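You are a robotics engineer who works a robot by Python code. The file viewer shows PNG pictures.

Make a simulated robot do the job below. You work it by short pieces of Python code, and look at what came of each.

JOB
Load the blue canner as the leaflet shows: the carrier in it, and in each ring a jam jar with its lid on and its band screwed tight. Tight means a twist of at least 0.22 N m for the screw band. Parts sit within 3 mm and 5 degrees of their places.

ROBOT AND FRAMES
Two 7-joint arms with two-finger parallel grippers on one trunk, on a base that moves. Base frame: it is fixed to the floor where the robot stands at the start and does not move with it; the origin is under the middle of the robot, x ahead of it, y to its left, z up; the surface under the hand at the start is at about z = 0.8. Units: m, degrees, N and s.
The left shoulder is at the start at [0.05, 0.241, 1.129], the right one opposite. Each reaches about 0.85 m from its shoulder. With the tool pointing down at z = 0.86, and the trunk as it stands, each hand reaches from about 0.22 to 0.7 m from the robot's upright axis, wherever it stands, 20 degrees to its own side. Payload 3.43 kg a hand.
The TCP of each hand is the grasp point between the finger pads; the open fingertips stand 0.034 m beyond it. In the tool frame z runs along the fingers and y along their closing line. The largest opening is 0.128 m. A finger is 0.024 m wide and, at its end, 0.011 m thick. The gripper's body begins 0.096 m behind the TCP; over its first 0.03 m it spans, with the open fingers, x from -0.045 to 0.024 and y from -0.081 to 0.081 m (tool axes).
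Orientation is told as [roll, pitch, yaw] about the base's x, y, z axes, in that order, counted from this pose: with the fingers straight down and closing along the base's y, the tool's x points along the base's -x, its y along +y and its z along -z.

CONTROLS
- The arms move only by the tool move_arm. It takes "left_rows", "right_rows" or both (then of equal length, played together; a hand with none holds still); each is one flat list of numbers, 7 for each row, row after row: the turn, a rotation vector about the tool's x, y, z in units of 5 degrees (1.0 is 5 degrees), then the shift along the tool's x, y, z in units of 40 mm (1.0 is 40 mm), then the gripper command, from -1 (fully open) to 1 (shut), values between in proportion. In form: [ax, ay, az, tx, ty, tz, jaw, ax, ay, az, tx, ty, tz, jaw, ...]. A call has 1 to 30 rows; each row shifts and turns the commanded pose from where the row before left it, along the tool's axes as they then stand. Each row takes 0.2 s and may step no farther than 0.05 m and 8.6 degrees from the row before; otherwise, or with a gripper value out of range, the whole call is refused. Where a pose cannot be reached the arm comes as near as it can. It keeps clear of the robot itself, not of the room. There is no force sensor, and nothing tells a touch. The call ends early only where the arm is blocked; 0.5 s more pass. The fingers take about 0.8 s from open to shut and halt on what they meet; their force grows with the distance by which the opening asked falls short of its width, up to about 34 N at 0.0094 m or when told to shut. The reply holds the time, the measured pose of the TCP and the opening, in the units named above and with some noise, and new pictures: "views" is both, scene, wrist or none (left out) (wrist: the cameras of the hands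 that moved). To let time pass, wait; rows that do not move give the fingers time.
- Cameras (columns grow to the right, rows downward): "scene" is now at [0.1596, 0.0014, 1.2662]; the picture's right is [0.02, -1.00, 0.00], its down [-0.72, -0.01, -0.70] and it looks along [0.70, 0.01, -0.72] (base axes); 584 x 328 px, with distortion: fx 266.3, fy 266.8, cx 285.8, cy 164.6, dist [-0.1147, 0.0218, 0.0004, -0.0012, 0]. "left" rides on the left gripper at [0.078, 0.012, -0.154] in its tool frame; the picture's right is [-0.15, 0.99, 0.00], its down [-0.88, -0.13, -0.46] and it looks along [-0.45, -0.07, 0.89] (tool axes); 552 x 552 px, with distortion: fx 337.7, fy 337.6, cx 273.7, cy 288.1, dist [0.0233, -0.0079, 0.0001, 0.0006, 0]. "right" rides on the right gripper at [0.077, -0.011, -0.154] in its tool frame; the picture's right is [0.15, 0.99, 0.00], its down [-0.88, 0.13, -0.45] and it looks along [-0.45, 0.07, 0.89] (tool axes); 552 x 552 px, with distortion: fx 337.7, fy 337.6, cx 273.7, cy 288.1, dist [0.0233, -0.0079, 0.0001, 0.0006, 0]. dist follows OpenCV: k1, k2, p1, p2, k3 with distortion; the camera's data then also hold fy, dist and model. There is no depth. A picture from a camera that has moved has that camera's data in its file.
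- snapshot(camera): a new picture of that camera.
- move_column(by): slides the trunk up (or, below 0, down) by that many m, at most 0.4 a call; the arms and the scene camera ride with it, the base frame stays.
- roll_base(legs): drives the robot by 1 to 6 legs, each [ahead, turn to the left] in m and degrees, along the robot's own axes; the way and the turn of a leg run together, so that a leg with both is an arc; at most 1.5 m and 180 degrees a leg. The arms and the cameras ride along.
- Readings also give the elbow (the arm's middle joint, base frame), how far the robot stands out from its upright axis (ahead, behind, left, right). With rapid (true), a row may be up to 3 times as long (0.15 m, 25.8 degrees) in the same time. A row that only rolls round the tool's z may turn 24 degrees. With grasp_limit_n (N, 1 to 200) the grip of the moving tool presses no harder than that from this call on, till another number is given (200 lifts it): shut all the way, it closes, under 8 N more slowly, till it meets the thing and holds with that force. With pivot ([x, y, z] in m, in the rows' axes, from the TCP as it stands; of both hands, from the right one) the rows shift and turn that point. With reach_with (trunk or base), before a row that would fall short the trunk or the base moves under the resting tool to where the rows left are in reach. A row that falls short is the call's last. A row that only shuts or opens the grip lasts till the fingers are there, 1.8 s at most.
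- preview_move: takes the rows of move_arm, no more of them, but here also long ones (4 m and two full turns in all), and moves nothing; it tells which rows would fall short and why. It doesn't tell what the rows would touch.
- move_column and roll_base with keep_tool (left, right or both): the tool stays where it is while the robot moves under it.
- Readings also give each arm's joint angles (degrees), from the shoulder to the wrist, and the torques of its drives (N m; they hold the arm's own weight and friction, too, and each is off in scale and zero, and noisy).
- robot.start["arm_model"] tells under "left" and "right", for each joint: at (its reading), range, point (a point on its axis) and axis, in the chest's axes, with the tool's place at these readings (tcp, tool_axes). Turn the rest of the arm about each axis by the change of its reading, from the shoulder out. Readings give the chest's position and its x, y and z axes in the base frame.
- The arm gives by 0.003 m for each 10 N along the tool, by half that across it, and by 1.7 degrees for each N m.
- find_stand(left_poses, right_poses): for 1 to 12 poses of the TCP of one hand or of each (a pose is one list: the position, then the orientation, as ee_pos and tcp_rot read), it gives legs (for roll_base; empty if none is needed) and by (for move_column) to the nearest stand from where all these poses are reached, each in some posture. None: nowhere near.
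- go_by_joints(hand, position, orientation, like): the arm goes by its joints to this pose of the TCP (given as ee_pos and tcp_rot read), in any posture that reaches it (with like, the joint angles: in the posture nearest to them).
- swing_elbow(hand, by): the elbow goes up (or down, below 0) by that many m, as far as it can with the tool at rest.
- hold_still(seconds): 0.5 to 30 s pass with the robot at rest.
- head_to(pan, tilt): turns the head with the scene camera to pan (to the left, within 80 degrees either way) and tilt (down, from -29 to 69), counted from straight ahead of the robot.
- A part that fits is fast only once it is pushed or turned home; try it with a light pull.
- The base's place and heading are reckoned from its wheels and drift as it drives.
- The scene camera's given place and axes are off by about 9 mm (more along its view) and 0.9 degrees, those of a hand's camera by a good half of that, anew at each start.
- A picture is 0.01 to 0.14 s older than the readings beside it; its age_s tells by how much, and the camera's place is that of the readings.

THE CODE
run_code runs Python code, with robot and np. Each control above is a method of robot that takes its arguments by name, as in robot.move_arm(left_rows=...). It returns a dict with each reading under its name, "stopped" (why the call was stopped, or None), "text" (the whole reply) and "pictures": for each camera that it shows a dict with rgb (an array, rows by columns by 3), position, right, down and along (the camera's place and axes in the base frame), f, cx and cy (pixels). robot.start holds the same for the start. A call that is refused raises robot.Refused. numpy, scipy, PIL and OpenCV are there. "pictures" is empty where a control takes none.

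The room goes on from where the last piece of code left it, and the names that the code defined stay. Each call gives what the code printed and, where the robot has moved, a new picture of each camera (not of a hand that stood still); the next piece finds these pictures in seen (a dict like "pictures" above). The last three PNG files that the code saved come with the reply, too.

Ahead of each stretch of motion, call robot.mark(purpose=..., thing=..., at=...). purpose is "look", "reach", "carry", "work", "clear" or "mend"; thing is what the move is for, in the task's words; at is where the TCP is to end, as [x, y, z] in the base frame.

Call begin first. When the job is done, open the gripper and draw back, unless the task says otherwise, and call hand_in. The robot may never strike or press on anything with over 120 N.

Request:
begin()

```text
The code runs in /workdir/runs/start0.
time_s: 0.0
left_ee_pos: [0.4283, 0.1021, 1.1719]
left_tcp_rot: [0.1, -0.1, -0.1]
left_opening: 0.1279
left_joint angles: [120.6, 22.9, -81.4, 81.0, -63.3, 113.2, -114.1]
left_joint torques: [12.52, 0.2, 4.12, -2.39, -0.02, -0.13, -0.04]
left_elbow: [0.3015, 0.3439, 1.2823]
right_ee_pos: [0.3762, -0.2288, 1.0632]
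right_tcp_rot: [0.0, 0.0, 0.1]
right_opening: 0.1278
right_joint angles: [98.0, 51.0, -66.0, 113.4, -71.9, 115.2, -112.4]
right_joint torques: [9.07, -1.71, 5.11, -0.6, 0.05, 0.08, -0.07]
right_elbow: [0.256, -0.4703, 1.1672]
trunk travel left (down, up): [-0.3, 0.101]
robot x, y, heading: [0.0014, -0.0015, 0.0]
stands out: [0.473, 0.28, 0.41, 0.539]
chest position: [0.0, 0.0004, 1.1278]
chest axes: [[1.0, 0.0, 0.0], [0.0, 1.0, 0.0], [0.0, 0.0, 1.0]]
head pan, tilt: [0.9, 45.8]
at 0 s; pictures: scene, right, left
```

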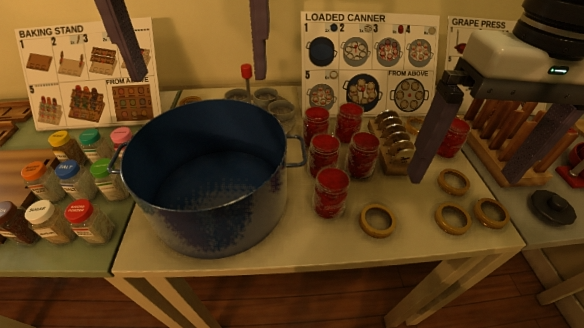

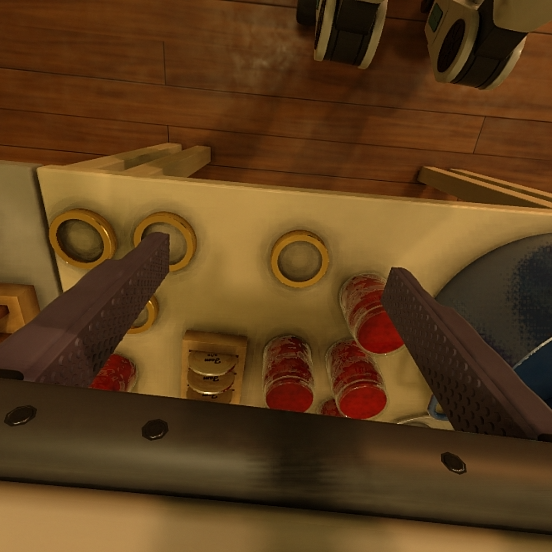

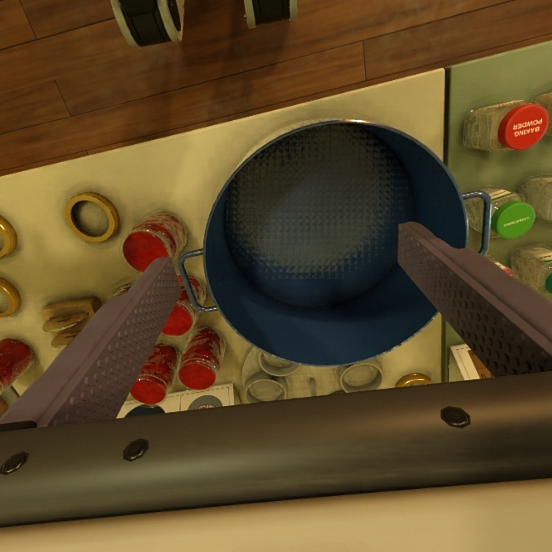

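```python
from PIL import Image
import cv2, json
s=robot.start
print(s.keys())
print({k:v for k,v in s.items() if k not in('pictures','text')})
for k,p in s['pictures'].items():
    print(k,{a:b for a,b in p.items() if a!='rgb'})
def crop(p,box,sc,name):
    im=Image.fromarray(p['rgb'] if isinstance(p,dict) else p).crop(box)
    im=im.resize((int(im.width*sc),int(im.height*sc)),Image.LANCZOS); im.save(name)
crop(s['pictures']['scene'],(290,0,450,130),7,'a.png')
crop(s['pictures']['scene'],(0,0,584,328),2.7,'b.png')
```

```text
dict_keys(['stopped', 'text', 'time_s', 'left_ee_pos', 'left_tcp_rot', 'left_opening', 'left_joint angles', 'left_joint torques', 'left_elbow', 'right_ee_pos', 'right_tcp_rot', 'right_opening', 'right_joint angles', 'right_joint torques', 'right_elbow', 'trunk travel left (down, up)', 'robot x, y, heading', 'stands out', 'chest position', 'chest axes', 'head pan, tilt', 'pictures', 'arm_model'])
{'stopped': None, 'time_s': 0.0, 'left_ee_pos': [0.4283, 0.1021, 1.1719], 'left_tcp_rot': [0.1, -0.1, -0.1], 'left_opening': 0.1279, 'left_joint angles': [120.6, 22.9, -81.4, 81.0, -63.3, 113.2, -114.1], 'left_joint torques': [12.52, 0.2, 4.12, -2.39, -0.02, -0.13, -0.04], 'left_elbow': [0.3015, 0.3439, 1.2823], 'right_ee_pos': [0.3762, -0.2288, 1.0632], 'right_tcp_rot': [0.0, 0.0, 0.1], 'right_opening': 0.1278, 'right_joint angles': [98.0, 51.0, -66.0, 113.4, -71.9, 115.2, -112.4], 'right_joint torques': [9.07, -1.71, 5.11, -0.6, 0.05, 0.08, -0.07], 'right_elbow': [0.256, -0.4703, 1.1672], 'trunk travel left (down, up)': [-0.3, 0.101], 'robot x, y, heading': [0.0014, -0.0015, 0.0], 'stands out': [0.473, 0.28, 0.41, 0.539], 'chest position': [0.0, 0.0004, 1.1278], 'chest axes': [[1.0, 0.0, 0.0], [0.0, 1.0, 0.0], [0.0, 0.0, 1.0]], 'head pan, tilt': [0.9, 45.8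], 'arm_model': {'left': {'at': [120.6, 22.9, -81.38, 81.02, -63.35, 113.15, -114.08], 'range': [[-66.0, 170.0], [-23.0, 147.0], [-147.0, 147.0], [2.0, 144.0], [-164.0, 164.0], [-115.0, 115.0], [-172.0, 172.0]], 'point': [[0.05, 0.1767, 0.0], [0.05, 0.2411, 0.0], [0.1237, 0.2773, 0.0436], [0.3009, 0.3435, 0.1519], [0.3518, 0.2735, 0.1979], [0.4284, 0.1024, 0.2783], [0.4284, 0.1024, 0.2233]], 'axis': [[0.0, -1.0, 0.0], [-0.5091, 0.0, 0.8607], [-0.7929, -0.3891, -0.469], [0.5535, -0.138, -0.8213], [-0.3755, 0.8389, -0.394], [0.9127, 0.4086, 0.0002], [-0.0006, 0.0007, 1.0]], 'slides': [False, False, False, False, False, False, False], 'tcp': [0.4285, 0.1022, 0.0423], 'tool_axes': [[-1.0, -0.0007, -0.0006], [-0.0007, 1.0, -0.0007], [0.0006, -0.0007, -1.0]]}, 'right': {'at': [98.04, 51.0, -65.99, 113.45, -71.87, 115.16, -112.36], 'range': [[-66.0, 170.0], [-23.0, 147.0], [-147.0, 147.0], [2.0, 144.0], [-164.0, 164.0], [-115.0, 115.0], [-172.0, 172.0]], 'point': [[0.05, -0.1768, 0.0], [0.05, -0.2412, 0.0], [0.108, -0.3134, 0.0082], [0.2561, -0.4706, 0.0373], [0.3058, -0.3999, 0.0838], [0.3761, -0.2293, 0.1707], [0.376, -0.2292, 0.1157]], 'axis': [[0.0, -1.0, 0.0], [0.1399, 0.0, -0.9902], [0.6231, -0.7771, 0.0881], [-0.4409, -0.256, 0.8603], [0.3447, 0.8366, 0.4257], [-0.9248, 0.3805, 0.001], [-0.0007, 0.0009, -1.0]], 'slides': [False, False, False, False, False, False, False], 'tcp': [0.3759, -0.229, -0.0653], 'tool_axes': [[-1.0, 0.0001, 0.0007], [0.0001, 1.0, 0.0009], [-0.0007, 0.0009, -1.0]]}}}
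scene {'position': array([0.1596, 0.0014, 1.2662]), 'right': array([ 0.0161, -0.9999,  0.    ]), 'down': array([-0.717 , -0.0115, -0.697 ]), 'along': array([ 0.6969,  0.0112, -0.7171]), 'f': 266.3, 'cx': 285.8, 'cy': 164.6, 'fy': 266.8, 'dist': array([-0.1147,  0.0218,  0.0004, -0.0012,  0.    ]), 'model': 'radial', 'age_s': 0.025}
right {'position': array([ 0.2994, -0.241 ,  1.2181]), 'right': array([-0.1485,  0.9889,  0.002 ]), 'down': array([0.881 , 0.1313, 0.4545]), 'along': array([ 0.4492,  0.0693, -0.8908]), 'f': 337.7, 'cx': 273.7, 'cy': 288.1, 'fy': 337.6, 'dist': array([ 0.0233, -0.0079,  0.0001,  0.0006,  0.    ]), 'model': 'radial', 'age_s': 0.019}
left {'position': array([0.3509, 0.1135, 1.3249]), 'right': array([ 0.1462,  0.9892, -0.0011]), 'down': array([ 0.8805, -0.1297,  0.456 ]), 'along': array([ 0.451 , -0.0677, -0.89  ]), 'f': 337.7, 'cx': 273.7, 'cy': 288.1, 'fy': 337.6, 'dist': array([ 0.0233, -0.0079,  0.0001,  0.0006,  0.    ]), 'model': 'radial', 'age_s': 0.028}
at 0 s; pictures: a.png, b.png
```

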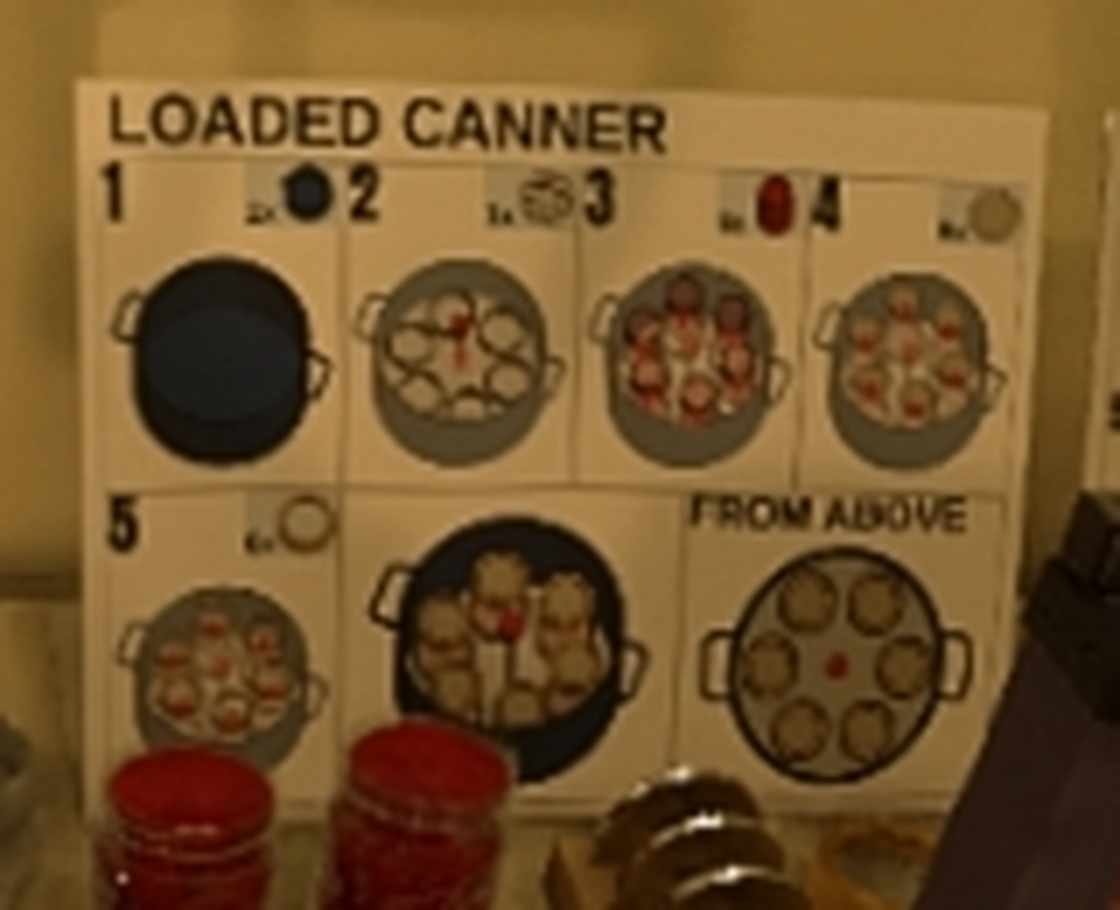

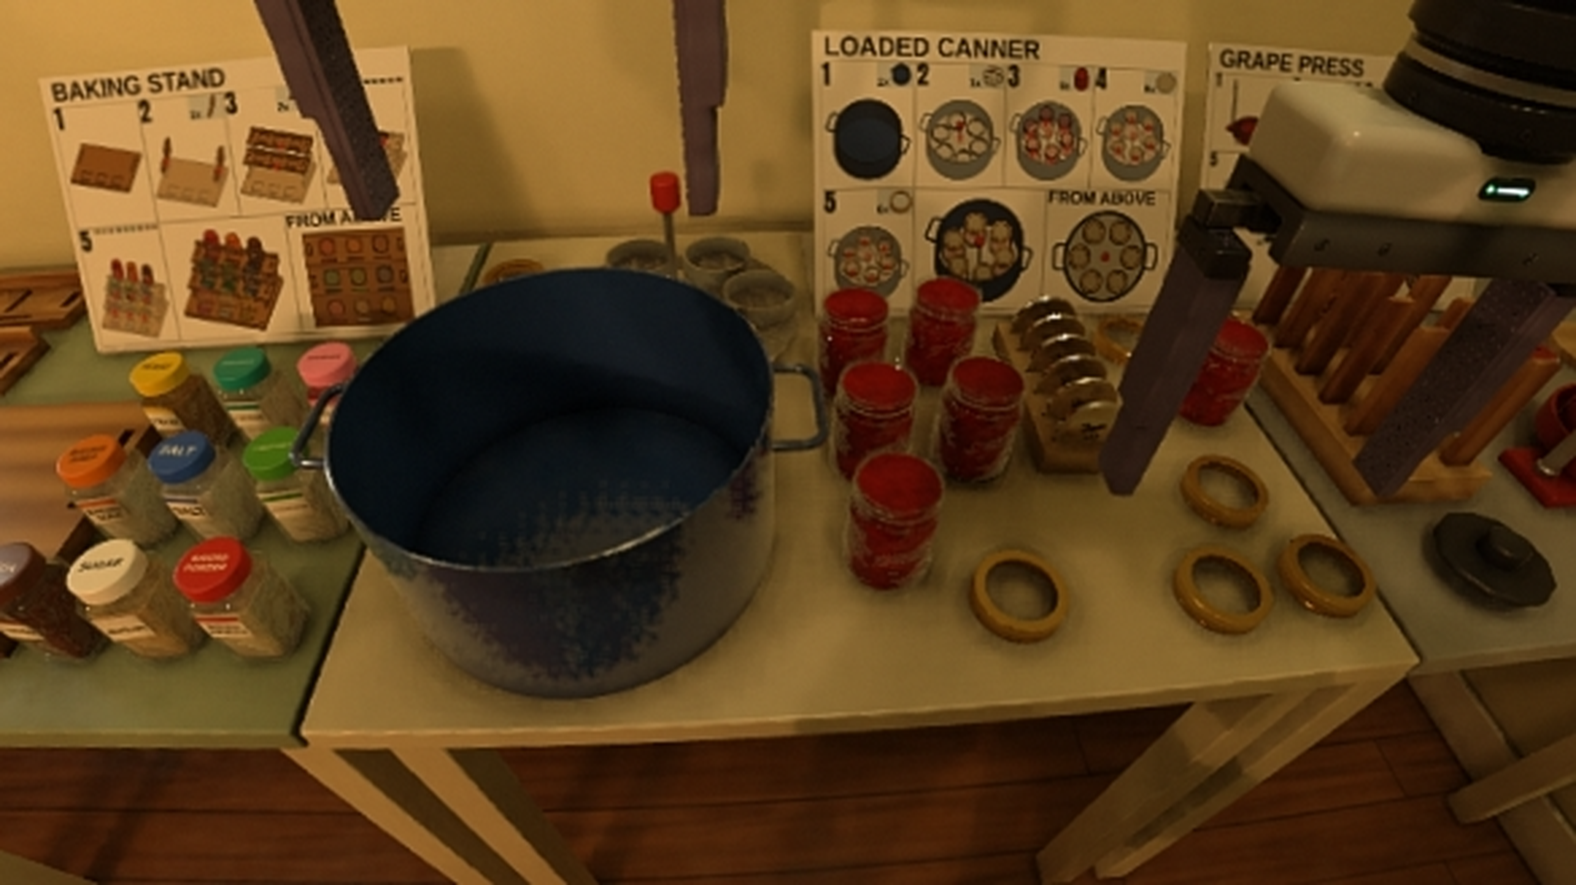

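```python
def avgsnap(cam,n=6):
    ps=[robot.snapshot(camera=cam) for i in range(n)]
    ps=[p['pictures'][cam] for p in ps]
    q=dict(ps[-1]); q['rgb']=np.mean([p['rgb'].astype(float) for p in ps],0).round().astype(np.uint8)
    for k in('position','right','down','along'): q[k]=np.mean([p[k] for p in ps],0)
    return q
S0=avgsnap('scene');L0=avgsnap('left');R0=avgsnap('right')
def gam(rgb,g=0.7):
    a=rgb.astype(float)/255
    a=a*np.array([1.0,1.12,1.6])
    return (np.clip(a,0,1)**g*255).astype(np.uint8)
def crop(p,box,sc,name,g=0.7,grid=0):
    from PIL import ImageDraw
    rgb=p['rgb'] if isinstance(p,dict) else p
    im=Image.fromarray(gam(rgb,g) if g else rgb).crop(box)
    im=im.resize((int(im.width*sc),int(im.height*sc)),Image.BICUBIC)
    if grid:
        d=ImageDraw.Draw(im)
        for x in range((box[0]//grid+1)*grid,box[2],grid):
            X=(x+0.5-box[0])*sc; d.line([(X,0),(X,8)],fill=(0,255,255)); d.text((X+2,8),str(x),fill=(0,255,255))
            for y in range((box[1]//grid+1)*grid,box[3],grid):
                Y=(y+0.5-box[1])*sc; d.ellipse([X-1,Y-1,X+1,Y+1],fill=(0,255,255))
        for y in range((box[1]//grid+1)*grid,box[3],grid):
            Y=(y+0.5-box[1])*sc; d.line([(0,Y),(8,Y)],fill=(0,255,255)); d.text((10,Y-5),str(y),fill=(0,255,255))
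    if name: im.save(name)
    return im
crop(S0,(295,5,445,120),9,'a.png')
crop(L0,(0,100,552,450),2.7,'b.png',grid=50)
crop(R0,(20,160,480,440),3.2,'c.png',grid=50)
print(robot.snapshot(camera='left').keys())
```

```text
dict_keys(['stopped', 'text', 'taken', 'pictures'])
at 0 s; pictures: a.png, b.png, c.png
```

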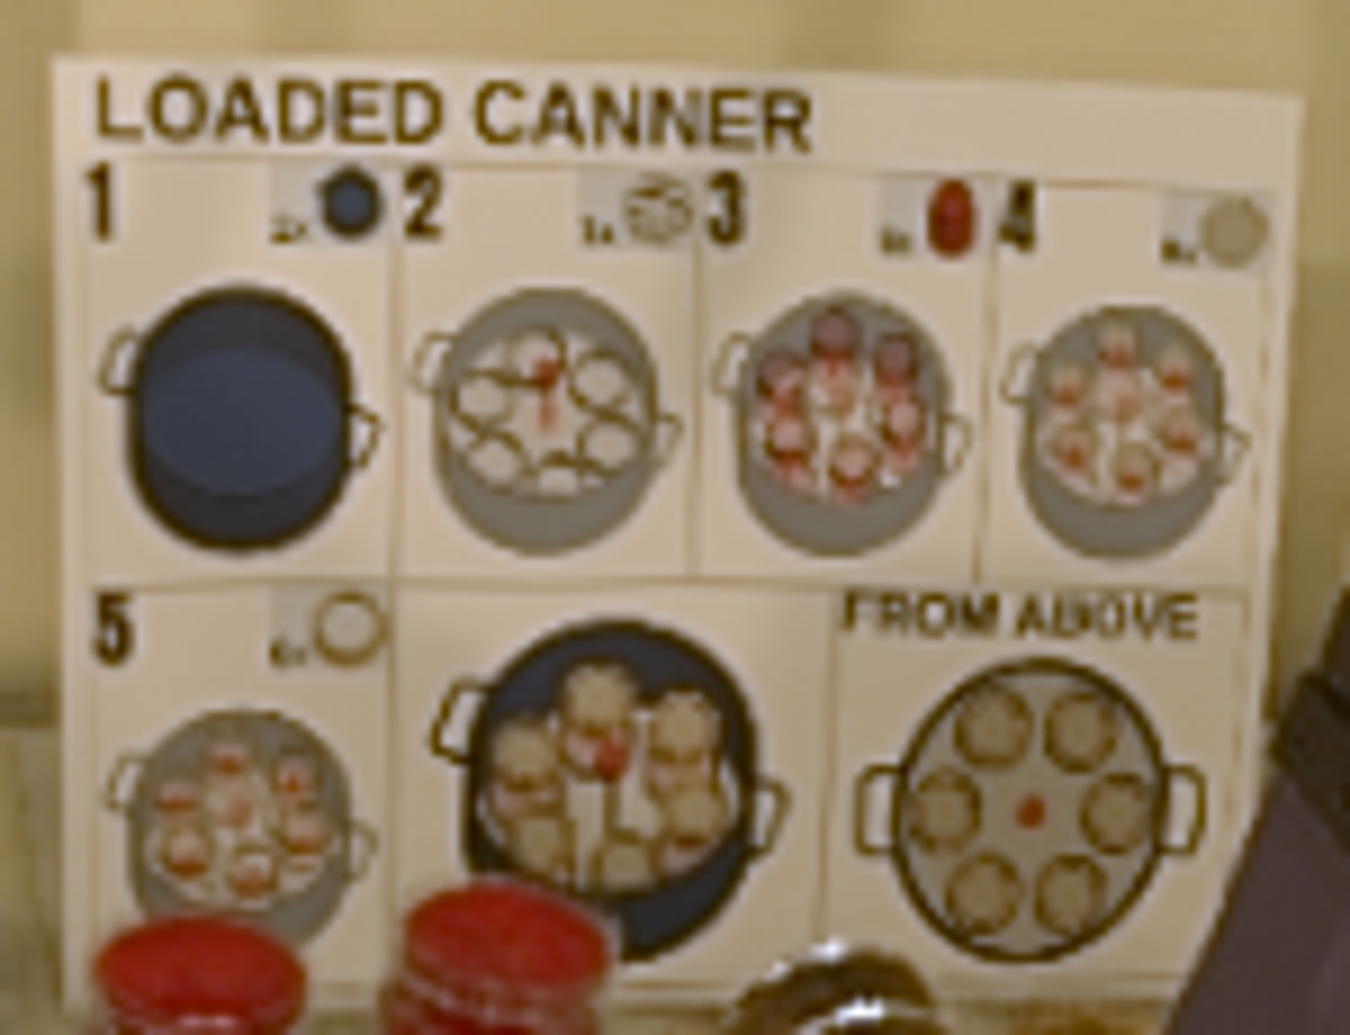

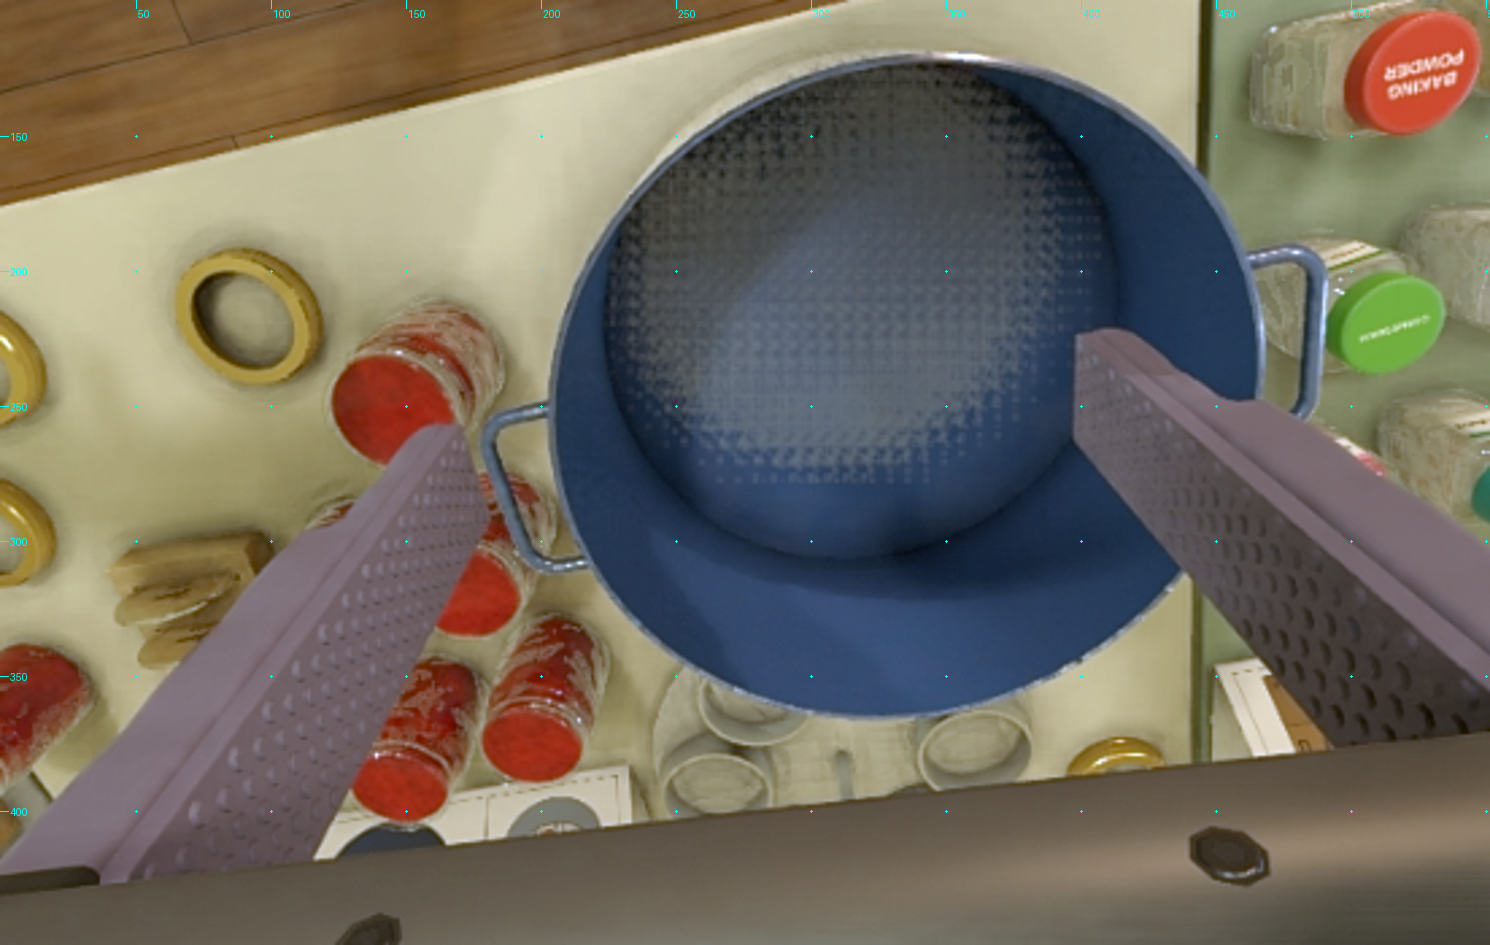

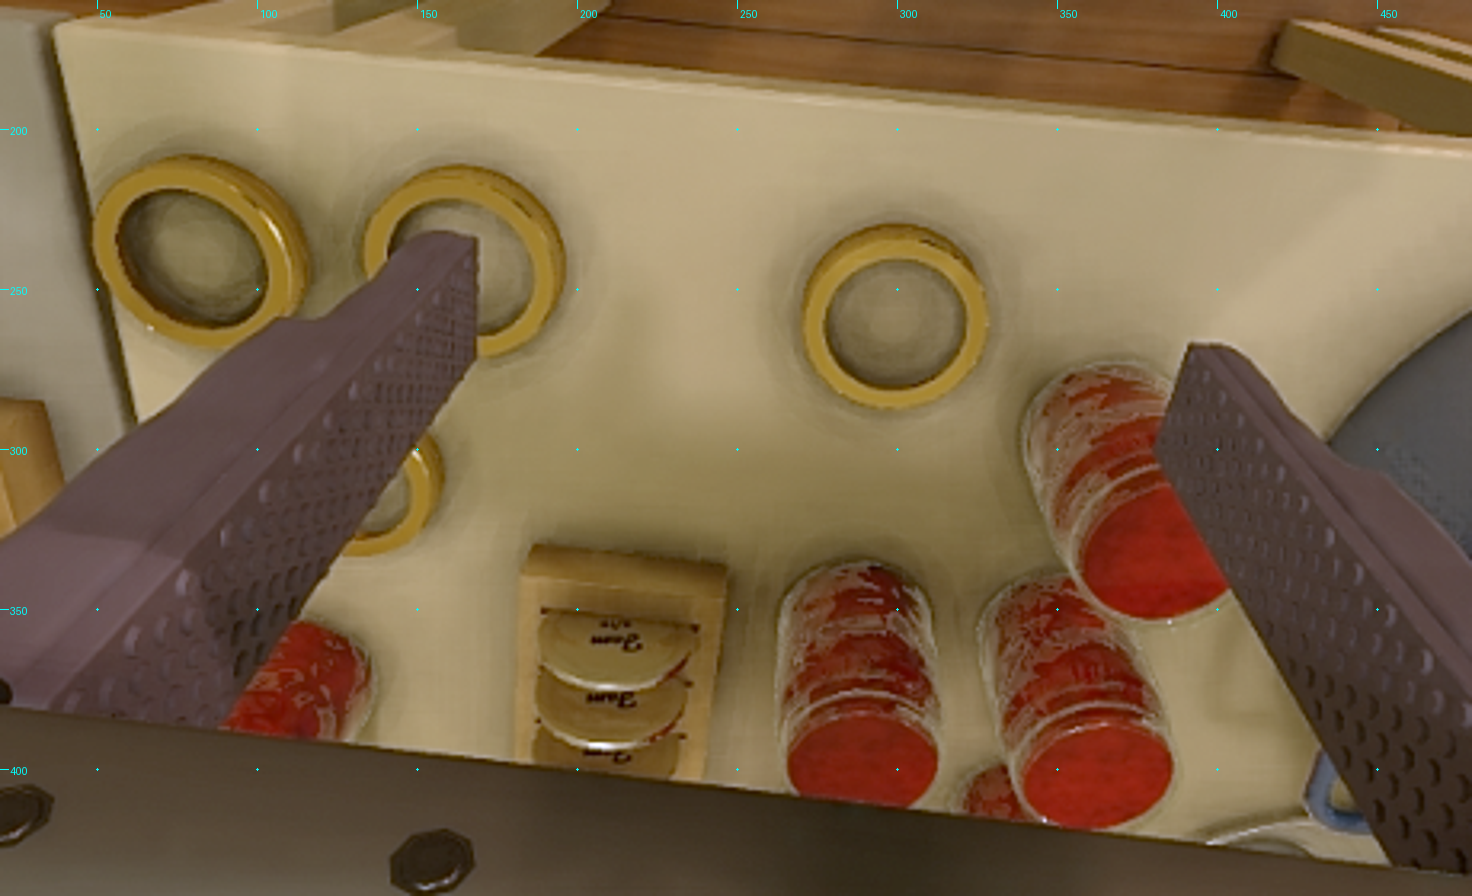

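```python
from scipy.spatial.transform import Rotation as Rot
from scipy.optimize import least_squares
np.set_printoptions(precision=4,suppress=True,linewidth=160)
def KK(p): return np.array([[p['f'],0,p['cx']],[0,p['fy'],p['cy']],[0,0,1.]])
def RC(p):
    M=np.array([p['right'],p['down'],p['along']],float)
    u,_,vt=np.linalg.svd(M); return u@vt
def proj(p,X):
    X=np.atleast_2d(np.array(X,float)); c=(X-p['position'])@RC(p).T
    x=c[:,0]/c[:,2];y=c[:,1]/c[:,2];k1,k2,p1,p2,k3=p['dist'];r2=x*x+y*y
    f=1+k1*r2+k2*r2**2+k3*r2**3
    xd=x*f+2*p1*x*y+p2*(r2+2*x*x); yd=y*f+p1*(r2+2*y*y)+2*p2*x*y
    return np.stack([p['f']*xd+p['cx'],p['fy']*yd+p['cy']],1)
def ray(p,uv):
    uv=np.atleast_2d(np.array(uv,float))
    n=cv2.undistortPointsIter(uv.reshape(-1,1,2),KK(p),np.array(p['dist'],float),None,None,(3,50,1e-9)).reshape(-1,2)
    d=np.c_[n,np.ones(len(n))]@RC(p); return d/np.linalg.norm(d,axis=1,keepdims=True)
def onz(p,uv,z):
    d=ray(p,uv); t=(z-p['position'][2])/d[:,2]; return p['position']+d*t[:,None]
def tri(obs):
    A=np.zeros((3,3));b=np.zeros(3)
    for p,uv in obs:
        d=ray(p,uv)[0];M=np.eye(3)-np.outer(d,d);A+=M;b+=M@p['position']
    X=np.linalg.solve(A,b); return X,[np.round(proj(p,X)[0]-uv,1) for p,uv in obs]
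print('band1',tri([(S0,(377.7,219)),(L0,(91,218)),(R0,(299,259.5))]))
print('band1 LR',tri([(L0,(91,218)),(R0,(299,259.5))]))
print('jar front',tri([(S0,(332.5,180)),(L0,(145,250.5)),(R0,(383,330))]))
print('table corner',tri([(S0,(525,245)),(R0,(37,167))]))
print('table corner',tri([(S0,(112,272)),(L0,(444,68))]))
crop(S0,(100,50,320,280),5.5,'a.png',grid=20)
crop(S0,(290,90,540,260),5.5,'b.png',grid=20)
```

```text
band1 (array([ 0.4529, -0.1825,  0.8134]), [array([ 1.5, -1.1]), array([2. , 1.7]), array([ 1.4, -3.4])])
band1 LR (array([ 0.4524, -0.1834,  0.8179]), [array([-0.1,  2.3]), array([ 1. , -2.5])])
jar front (array([ 0.4914, -0.0833,  0.891 ]), [array([ 1.1, -2.3]), array([1.6, 2. ]), array([ 1.2, -6. ])])
table corner (array([ 0.4043, -0.5222,  0.7684]), [array([1.6, 1. ]), array([2.2, 2.6])])
table corner (array([0.3344, 0.338 , 0.7886]), [array([-3.5,  0.9]), array([-4.6,  3.6])])
at 0 s; pictures: a.png, b.png
```

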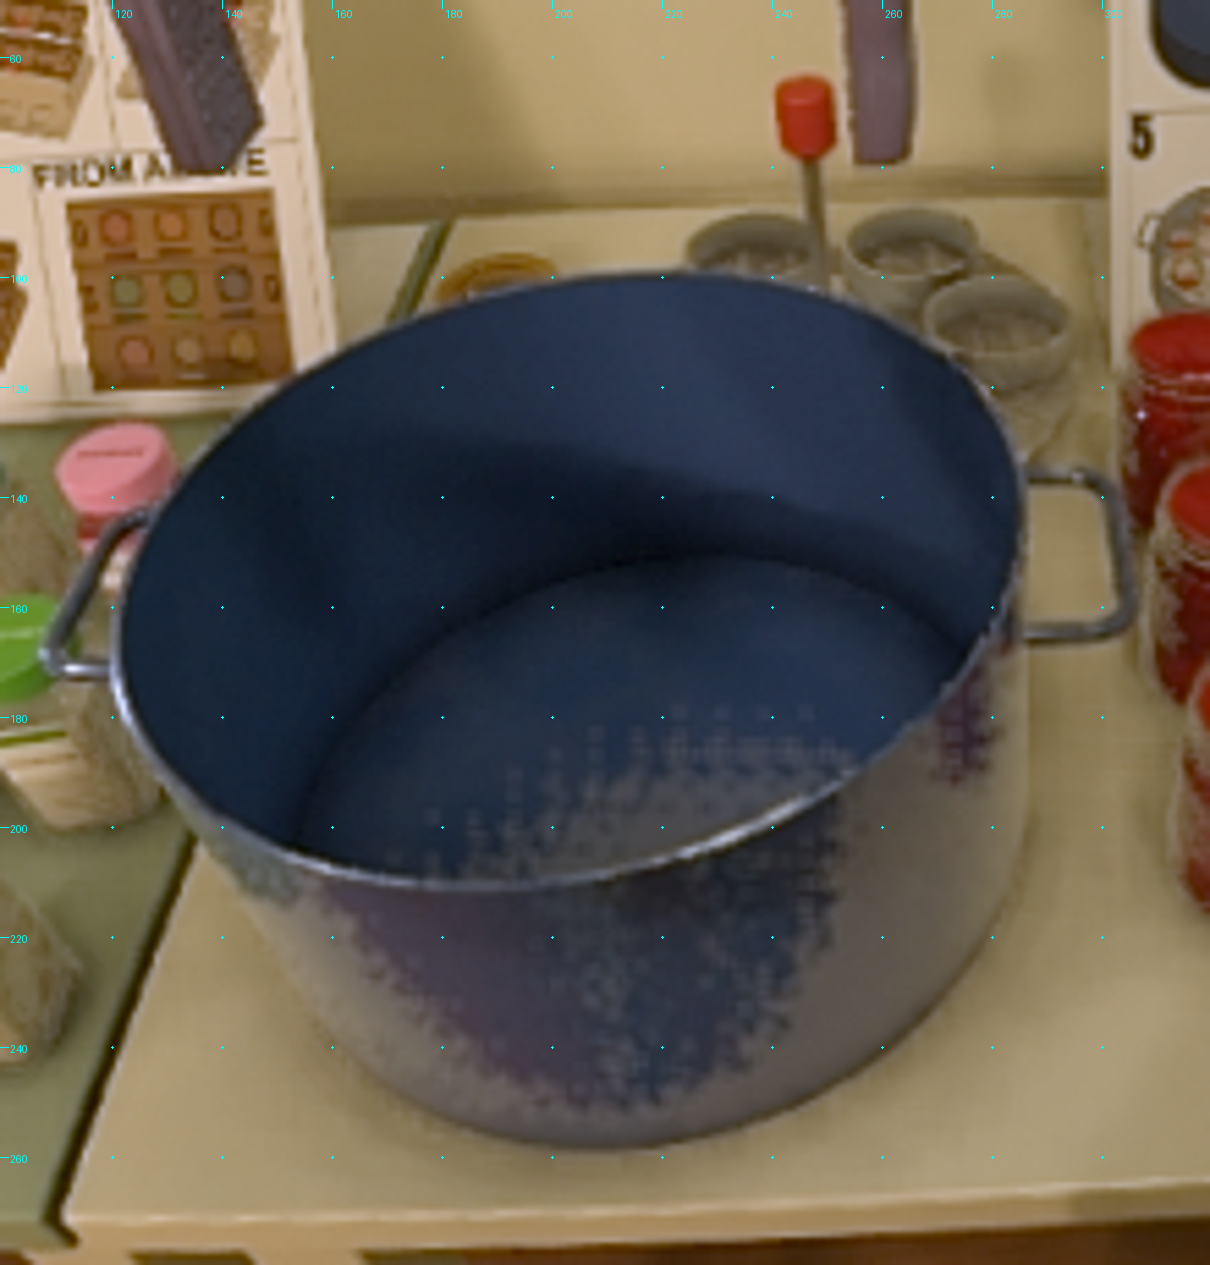

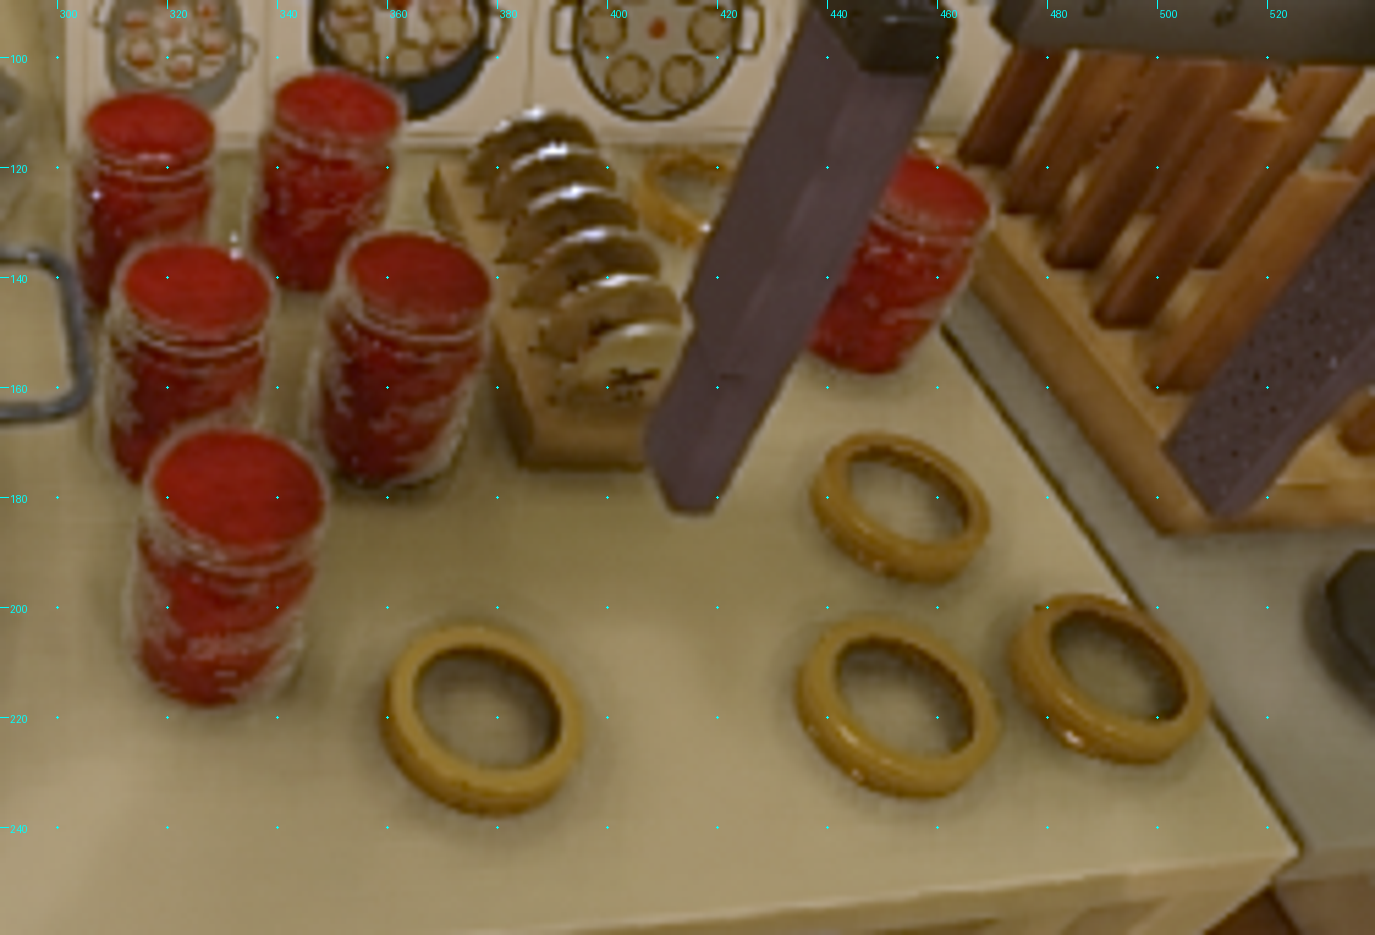

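```python
def uc(pts,box,sc): return np.array(pts,float)/sc+np.array(box[:2])-0.5
def circ_res(p,uv,c,r):
    P=onz(p,uv,c[2]); d=np.linalg.norm(P-p['position'],axis=1)
    return (np.linalg.norm(P[:,:2]-c[:2],axis=1)-r)/d*p['f']
def fitcirc(obs,c0,r0,z=None,r=None):
    def un(v): return np.array([v[0],v[1],v[2] if z is None else z]),(v[3] if r is None else r)
    def f(v):
        c,rr=un(v); return np.concatenate([circ_res(p,uv,c,rr) for p,uv in obs]+[1e-3*(v[2:]-np.r_[c0[2],r0])])
    o=least_squares(f,np.r_[c0,r0],loss='soft_l1',x_scale=0.001); c,rr=un(o.x); return c,round(float(rr),4),round(float(np.sqrt(np.mean(o.fun**2))),2)
rimS=uc([(680,272),(500,290),(300,372),(150,530),(117,660),(170,785),(300,857),(480,888),(650,866),(800,805),(950,690),(1015,570),(1022,480),(960,358),(830,290)],(100,50),5.5)
rimL=uc([(930,54),(760,95),(640,190),(565,320),(552,420),(590,570),(700,675),(870,718),(1000,698),(1180,575),(1262,340),(1235,230),(1130,110),(1030,66)],(0,100),2.7)
print(fitcirc([(S0,rimS),(L0,rimL)],[0.5,0.15,0.95],0.15))
for z in (0.93,0.95,0.97): print(fitcirc([(S0,rimS)],[0.5,0.15,0.95],0.15,z=z),fitcirc([(L0,rimL)],[0.5,0.15,0.95],0.15,z=z))
flL=uc([(604,310),(625,420),(700,512),(850,558),(980,528),(1070,450),(1120,290),(1090,160),(1000,80)],(0,100),2.7)
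print('floor',fitcirc([(L0,flL)],[0.5,0.15,0.8],0.15,z=0.803))
btS=uc([(330,1045),(450,1122),(600,1148),(750,1122),(900,1030),(1000,920)],(100,50),5.5)
print('bottom outer',fitcirc([(S0,btS)],[0.5,0.15,0.8],0.15,z=0.8))
for nm,uv in dict(a=(332.5,178.5),b=(325.3,142),c=(365.5,140.5),d=(316.5,112.5),e=(351,109),f=(459,127)).items():
    print(nm,onz(S0,uv,0.90))
print('R jars',onz(R0,[(383,330),(362,399.5),(288.5,397)],0.9))
print('L jars',onz(L0,[(145,250.5),(175,321),(197,374),(148,390)],0.9))
print('bands',onz(S0,[(377,218),(454,216.5),(492,211),(454.5,179.5),(416,123),(190,101)],0.815))
print('bandsR',onz(R0,[(299,259.5),(164,242),(80,240)],0.815))
print('carrier base', onz(L0,(313,395),0.805),'knob',[onz(S0,(245.8,70),z) for z in (0.93,0.95,0.97,0.99)])
print('rack',onz(R0,[(184,340),(246.5,346),(181,395),(238,400)],0.82), onz(R0,[(186,330),(246,335)],0.8))
```

```text
(array([0.5174, 0.1589, 0.9541]), 0.1524, 2.36)
(array([0.5433, 0.1647, 0.93  ]), 0.1581, 0.52) (array([0.5284, 0.1623, 0.93  ]), 0.1633, 0.55)
(array([0.5205, 0.155 , 0.95  ]), 0.1487, 0.52) (array([0.5194, 0.1598, 0.95  ]), 0.155, 0.55)
(array([0.4977, 0.1453, 0.97  ]), 0.1393, 0.52) (array([0.5104, 0.1573, 0.97  ]), 0.1468, 0.55)
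floor (array([0.5144, 0.1604, 0.803 ]), 0.1503, 0.62)
bottom outer (array([0.5224, 0.1575, 0.8   ]), 0.1532, 0.42)
a [[ 0.4814 -0.079   0.9   ]]
b [[ 0.5828 -0.0747  0.9   ]]
c [[ 0.5897 -0.1616  0.9   ]]
d [[ 0.6897 -0.0634  0.9   ]]
e [[ 0.7072 -0.1492  0.9   ]]
f [[ 0.6462 -0.4014  0.9   ]]
R jars [[ 0.4941 -0.0867  0.9   ]
 [ 0.6    -0.0822  0.9   ]
 [ 0.6097 -0.1749  0.9   ]]
L jars [[ 0.4854 -0.0805  0.9   ]
 [ 0.5992 -0.072   0.9   ]
 [ 0.703  -0.0648  0.9   ]
 [ 0.7243 -0.1537  0.9   ]]
bands [[ 0.4517 -0.1773  0.815 ]
 [ 0.4537 -0.3438  0.815 ]
 [ 0.4661 -0.4395  0.815 ]
 [ 0.5559 -0.389   0.815 ]
 [ 0.7718 -0.3659  0.815 ]
 [ 0.8731  0.3155  0.815 ]]
bandsR [[ 0.4571 -0.1836  0.815 ]
 [ 0.4589 -0.3548  0.815 ]
 [ 0.4718 -0.4573  0.815 ]]
carrier base [[0.8707 0.1178 0.805 ]] knob [array([[0.8478, 0.1227, 0.93  ]]), array([[0.8068, 0.1155, 0.95  ]]), array([[0.7659, 0.1082, 0.97  ]]), array([[0.725, 0.101, 0.99 ]])]
rack [[ 0.6017 -0.3247  0.82  ]
 [ 0.5991 -0.235   0.82  ]
 [ 0.7081 -0.3261  0.82  ]
 [ 0.7058 -0.2365  0.82  ]] [[ 0.5983 -0.3266  0.8   ]
 [ 0.5942 -0.2378  0.8   ]]
at 0 s; pictures: none, as the robot has not moved
```

```python
print('wheels',[onz(R0,(350,60),z) for z in(0.05,0.1)],[onz(R0,(480,80),z) for z in(0.05,0.1)],[onz(L0,(150,42),z) for z in(0.05,0.1)],[onz(L0,(270,22),z) for z in(0.05,0.1)])
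print('table edge',onz(L0,[(0,177),(444,68)],0.8),onz(R0,[(37,167),(551,213)],0.8))
print('legs',onz(R0,[(208,155),(422,177)],0.0))
AM=s['arm_model']
R_DOWN=np.diag([-1.,1,-1])
def rpy2R(rpy): return Rot.from_euler('xyz',rpy,degrees=True).as_matrix()@R_DOWN
def R2rpy(R): return Rot.from_matrix(R@R_DOWN.T).as_euler('xyz',degrees=True)
def fk(h,q,full=False):
    m=AM[h];R=np.eye(3);t=np.zeros(3);pts=[];axs=[]
    for i in range(7):
        a=np.array(m['axis'][i]);a=a/np.linalg.norm(a);p=np.array(m['point'][i])
        pts.append(R@p+t);axs.append(R@a)
        Ri=Rot.from_rotvec(a*np.radians(q[i]-m['at'][i])).as_matrix()
        t=t+R@(p-Ri@p);R=R@Ri
    P=R@np.array(m['tcp'])+t;T=R@np.array(m['tool_axes']).T
    return (P,T,np.array(pts),np.array(axs)) if full else (P,T)
print(fk('left',s['left_joint angles']),fk('left',[0]*7,True))
print(robot.find_stand(left_poses=[[0.87,0.12,0.95,0,0,0],[0.87,0.12,1.12,0,0,0],[0.518,0.159,1.12,0,0,0],[0.518,0.159,0.94,0,0,0],[0.87,0.315,0.84,0,0,0]]))
crop(R0,(200,0,552,230),4,'a.png',grid=50)
crop(L0,(0,0,552,552),2.4,'b.png',grid=50)
```

```text
wheels [array([[ 0.1297, -0.0431,  0.05  ]]), array([[ 0.137 , -0.0516,  0.1   ]])] [array([[0.1229, 0.3451, 0.05  ]]), array([[0.1305, 0.32  , 0.1   ]])] [array([[ 0.1031, -0.2349,  0.05  ]]), array([[ 0.1128, -0.2212,  0.1   ]])] [array([[0.1082, 0.1364, 0.05  ]]), array([[0.1177, 0.1355, 0.1   ]])]
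table edge [[ 0.3749 -0.3005  0.8   ]
 [ 0.3317  0.3388  0.8   ]] [[ 0.3944 -0.5044  0.8   ]
 [ 0.3567  0.1147  0.8   ]]
legs [[ 0.4497 -0.4392  0.    ]
 [ 0.4125  0.2957  0.    ]]
(array([0.4283, 0.1024, 0.0423]), array([[-1.    , -0.0005, -0.0007],
       [-0.0005,  1.    , -0.0001],
       [ 0.0007, -0.0001, -1.    ]])) (array([ 0.0502,  0.2409, -0.846 ]), array([[-1.    , -0.0001,  0.0001],
       [-0.0001,  1.    , -0.0001],
       [-0.0001, -0.0001, -1.    ]]), array([[ 0.05  ,  0.1767,  0.    ],
       [ 0.05  ,  0.2411,  0.    ],
       [ 0.05  ,  0.2411, -0.093 ],
       [ 0.0701,  0.2411, -0.31  ],
       [ 0.0501,  0.2411, -0.406 ],
       [ 0.0501,  0.241 , -0.61  ],
       [ 0.0501,  0.241 , -0.665 ]]), array([[ 0.    , -1.    ,  0.    ],
       [ 1.    ,  0.    ,  0.0001],
       [-0.0001,  0.    ,  1.    ],
       [-0.0001, -1.    ,  0.0001],
       [-0.0001,  0.0001,  1.    ],
       [ 0.    , -1.    ,  0.    ],
       [-0.0001,  0.0001,  1.    ]]))
{'stopped': None, 'text': 'legs: None\nby: None', 'legs': None, 'by': None, 'pictures': {}}
at 0 s; pictures: scene, a.png, b.png
```

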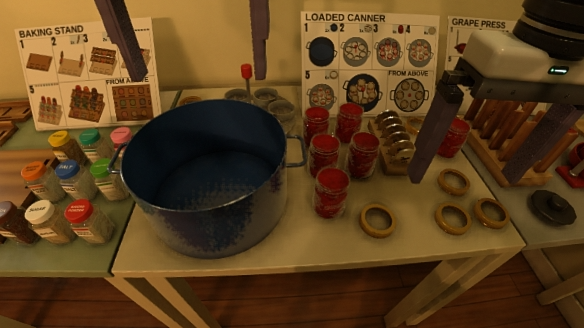

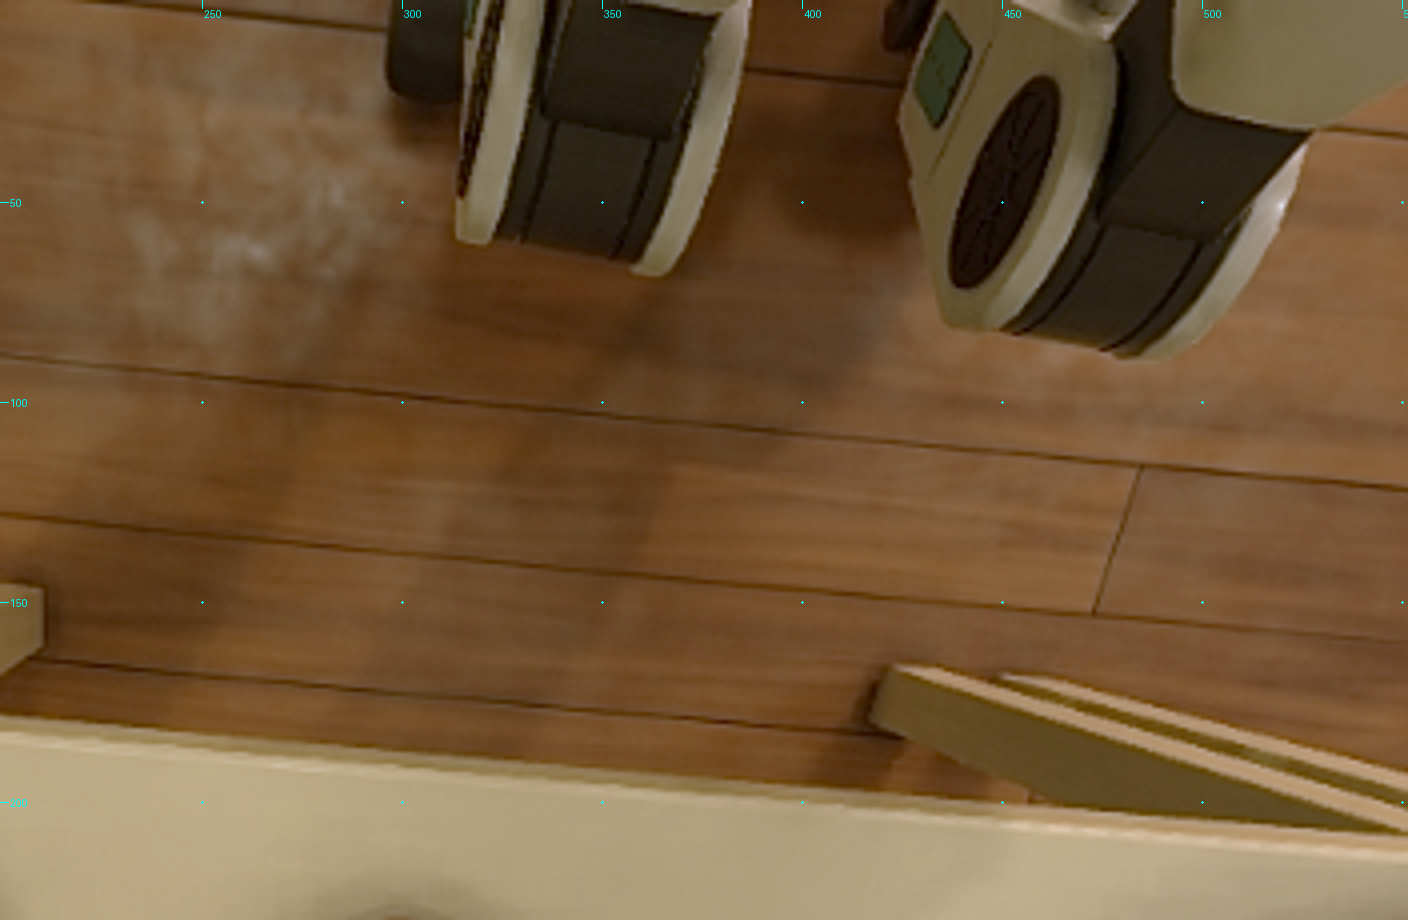

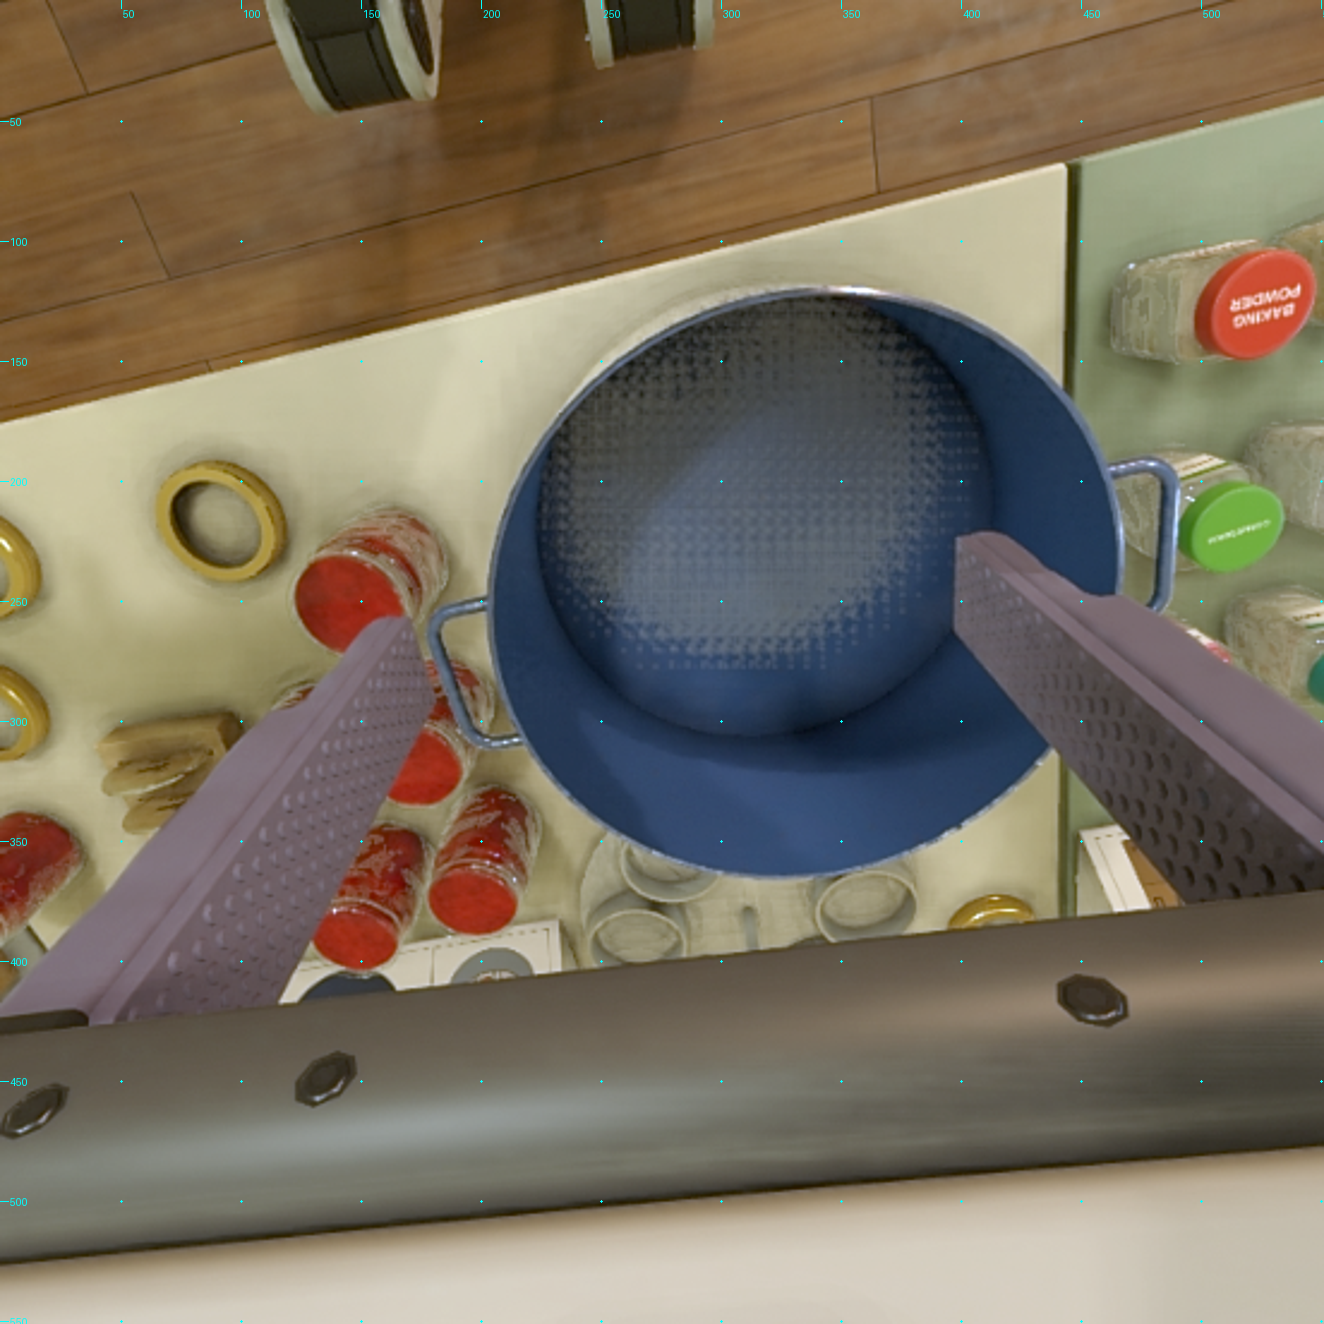

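```python
b=onz(L0,(312,378.5),0.805)[0];print('post base',b)
for z in(0.92,0.93,0.94,0.95): print(onz(S0,(245.8,70),z), onz(S0,(245.8,64.5),z),onz(S0,(246,77),z))
print('rings L',onz(L0,[(264.5,390),(360,376),(279,358)],0.835), 'rings S',onz(S0,[(280.5,107),(265,94),(237,95)],0.835))
print('pelvis',[onz(R0,(520,31),z) for z in (0.6,0.7,0.8,0.9)])
print('back edge',onz(S0,[(180,89),(300,85)],0.8))
print('leaflet canner',onz(S0,[(302,118),(435,116)],0.8),'baking',onz(S0,[(37,131),(162,122)],0.8))
for P in ([[0.83,0.12,0.95,0,0,0]],[[0.83,0.12,1.10,0,0,0]],[[0.87,0.315,0.84,0,0,0]],[[0.83,0.12,0.95,0,0,0],[0.83,0.12,1.10,0,0,0],[0.518,0.159,1.1,0,0,0],[0.518,0.159,0.94,0,0,0]]):
    print(P,robot.find_stand(left_poses=P)['text'])
```

```text
post base [0.8265 0.12   0.805 ]
[[0.8682 0.1263 0.92  ]] [[0.9039 0.1309 0.92  ]] [[0.8263 0.1204 0.92  ]]
[[0.8478 0.1227 0.93  ]] [[0.8824 0.1271 0.93  ]] [[0.807  0.1169 0.93  ]]
[[0.8273 0.1191 0.94  ]] [[0.8609 0.1234 0.94  ]] [[0.7878 0.1135 0.94  ]]
[[0.8068 0.1155 0.95  ]] [[0.8394 0.1196 0.95  ]] [[0.7685 0.1101 0.95  ]]
rings L [[0.8145 0.0265 0.835 ]
 [0.8057 0.2091 0.835 ]
 [0.7421 0.0649 0.835 ]] rings S [[0.8091 0.0271 0.835 ]
 [0.8799 0.0769 0.835 ]
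 [0.8739 0.1627 0.835 ]]
pelvis [array([[0.1399, 0.1006, 0.6   ]]), array([[0.1657, 0.0454, 0.7   ]]), array([[ 0.1915, -0.0099,  0.8   ]]), array([[ 0.2173, -0.0652,  0.9   ]])]
back edge [[ 0.975   0.3844  0.8   ]
 [ 1.0004 -0.0348  0.8   ]]
leaflet canner [[ 0.8051 -0.0361  0.8   ]
 [ 0.8318 -0.4547  0.8   ]] baking [[0.7469 0.7879 0.8   ]
 [0.7838 0.3808 0.8   ]]
[[0.83, 0.12, 0.95, 0, 0, 0]] legs: [[0.0, -26.6], [0.1677, 0.0], [0.0, -33.4]]
by: -0.1
[[0.83, 0.12, 1.1, 0, 0, 0]] legs: [[0.0, -26.6], [0.1677, 0.0], [0.0, -3.4]]
by: 0.1
[[0.87, 0.315, 0.84, 0, 0, 0]] legs: [[0.15, 0.0], [0.0, -30.0]]
by: 0.0
[[0.83, 0.12, 0.95, 0, 0, 0], [0.83, 0.12, 1.1, 0, 0, 0], [0.518, 0.159, 1.1, 0, 0, 0], [0.518, 0.159, 0.94, 0, 0, 0]] legs: [[0.15, 0.0], [0.0, -90.0]]
by: 0.1
at 0 s; pictures: scene
```

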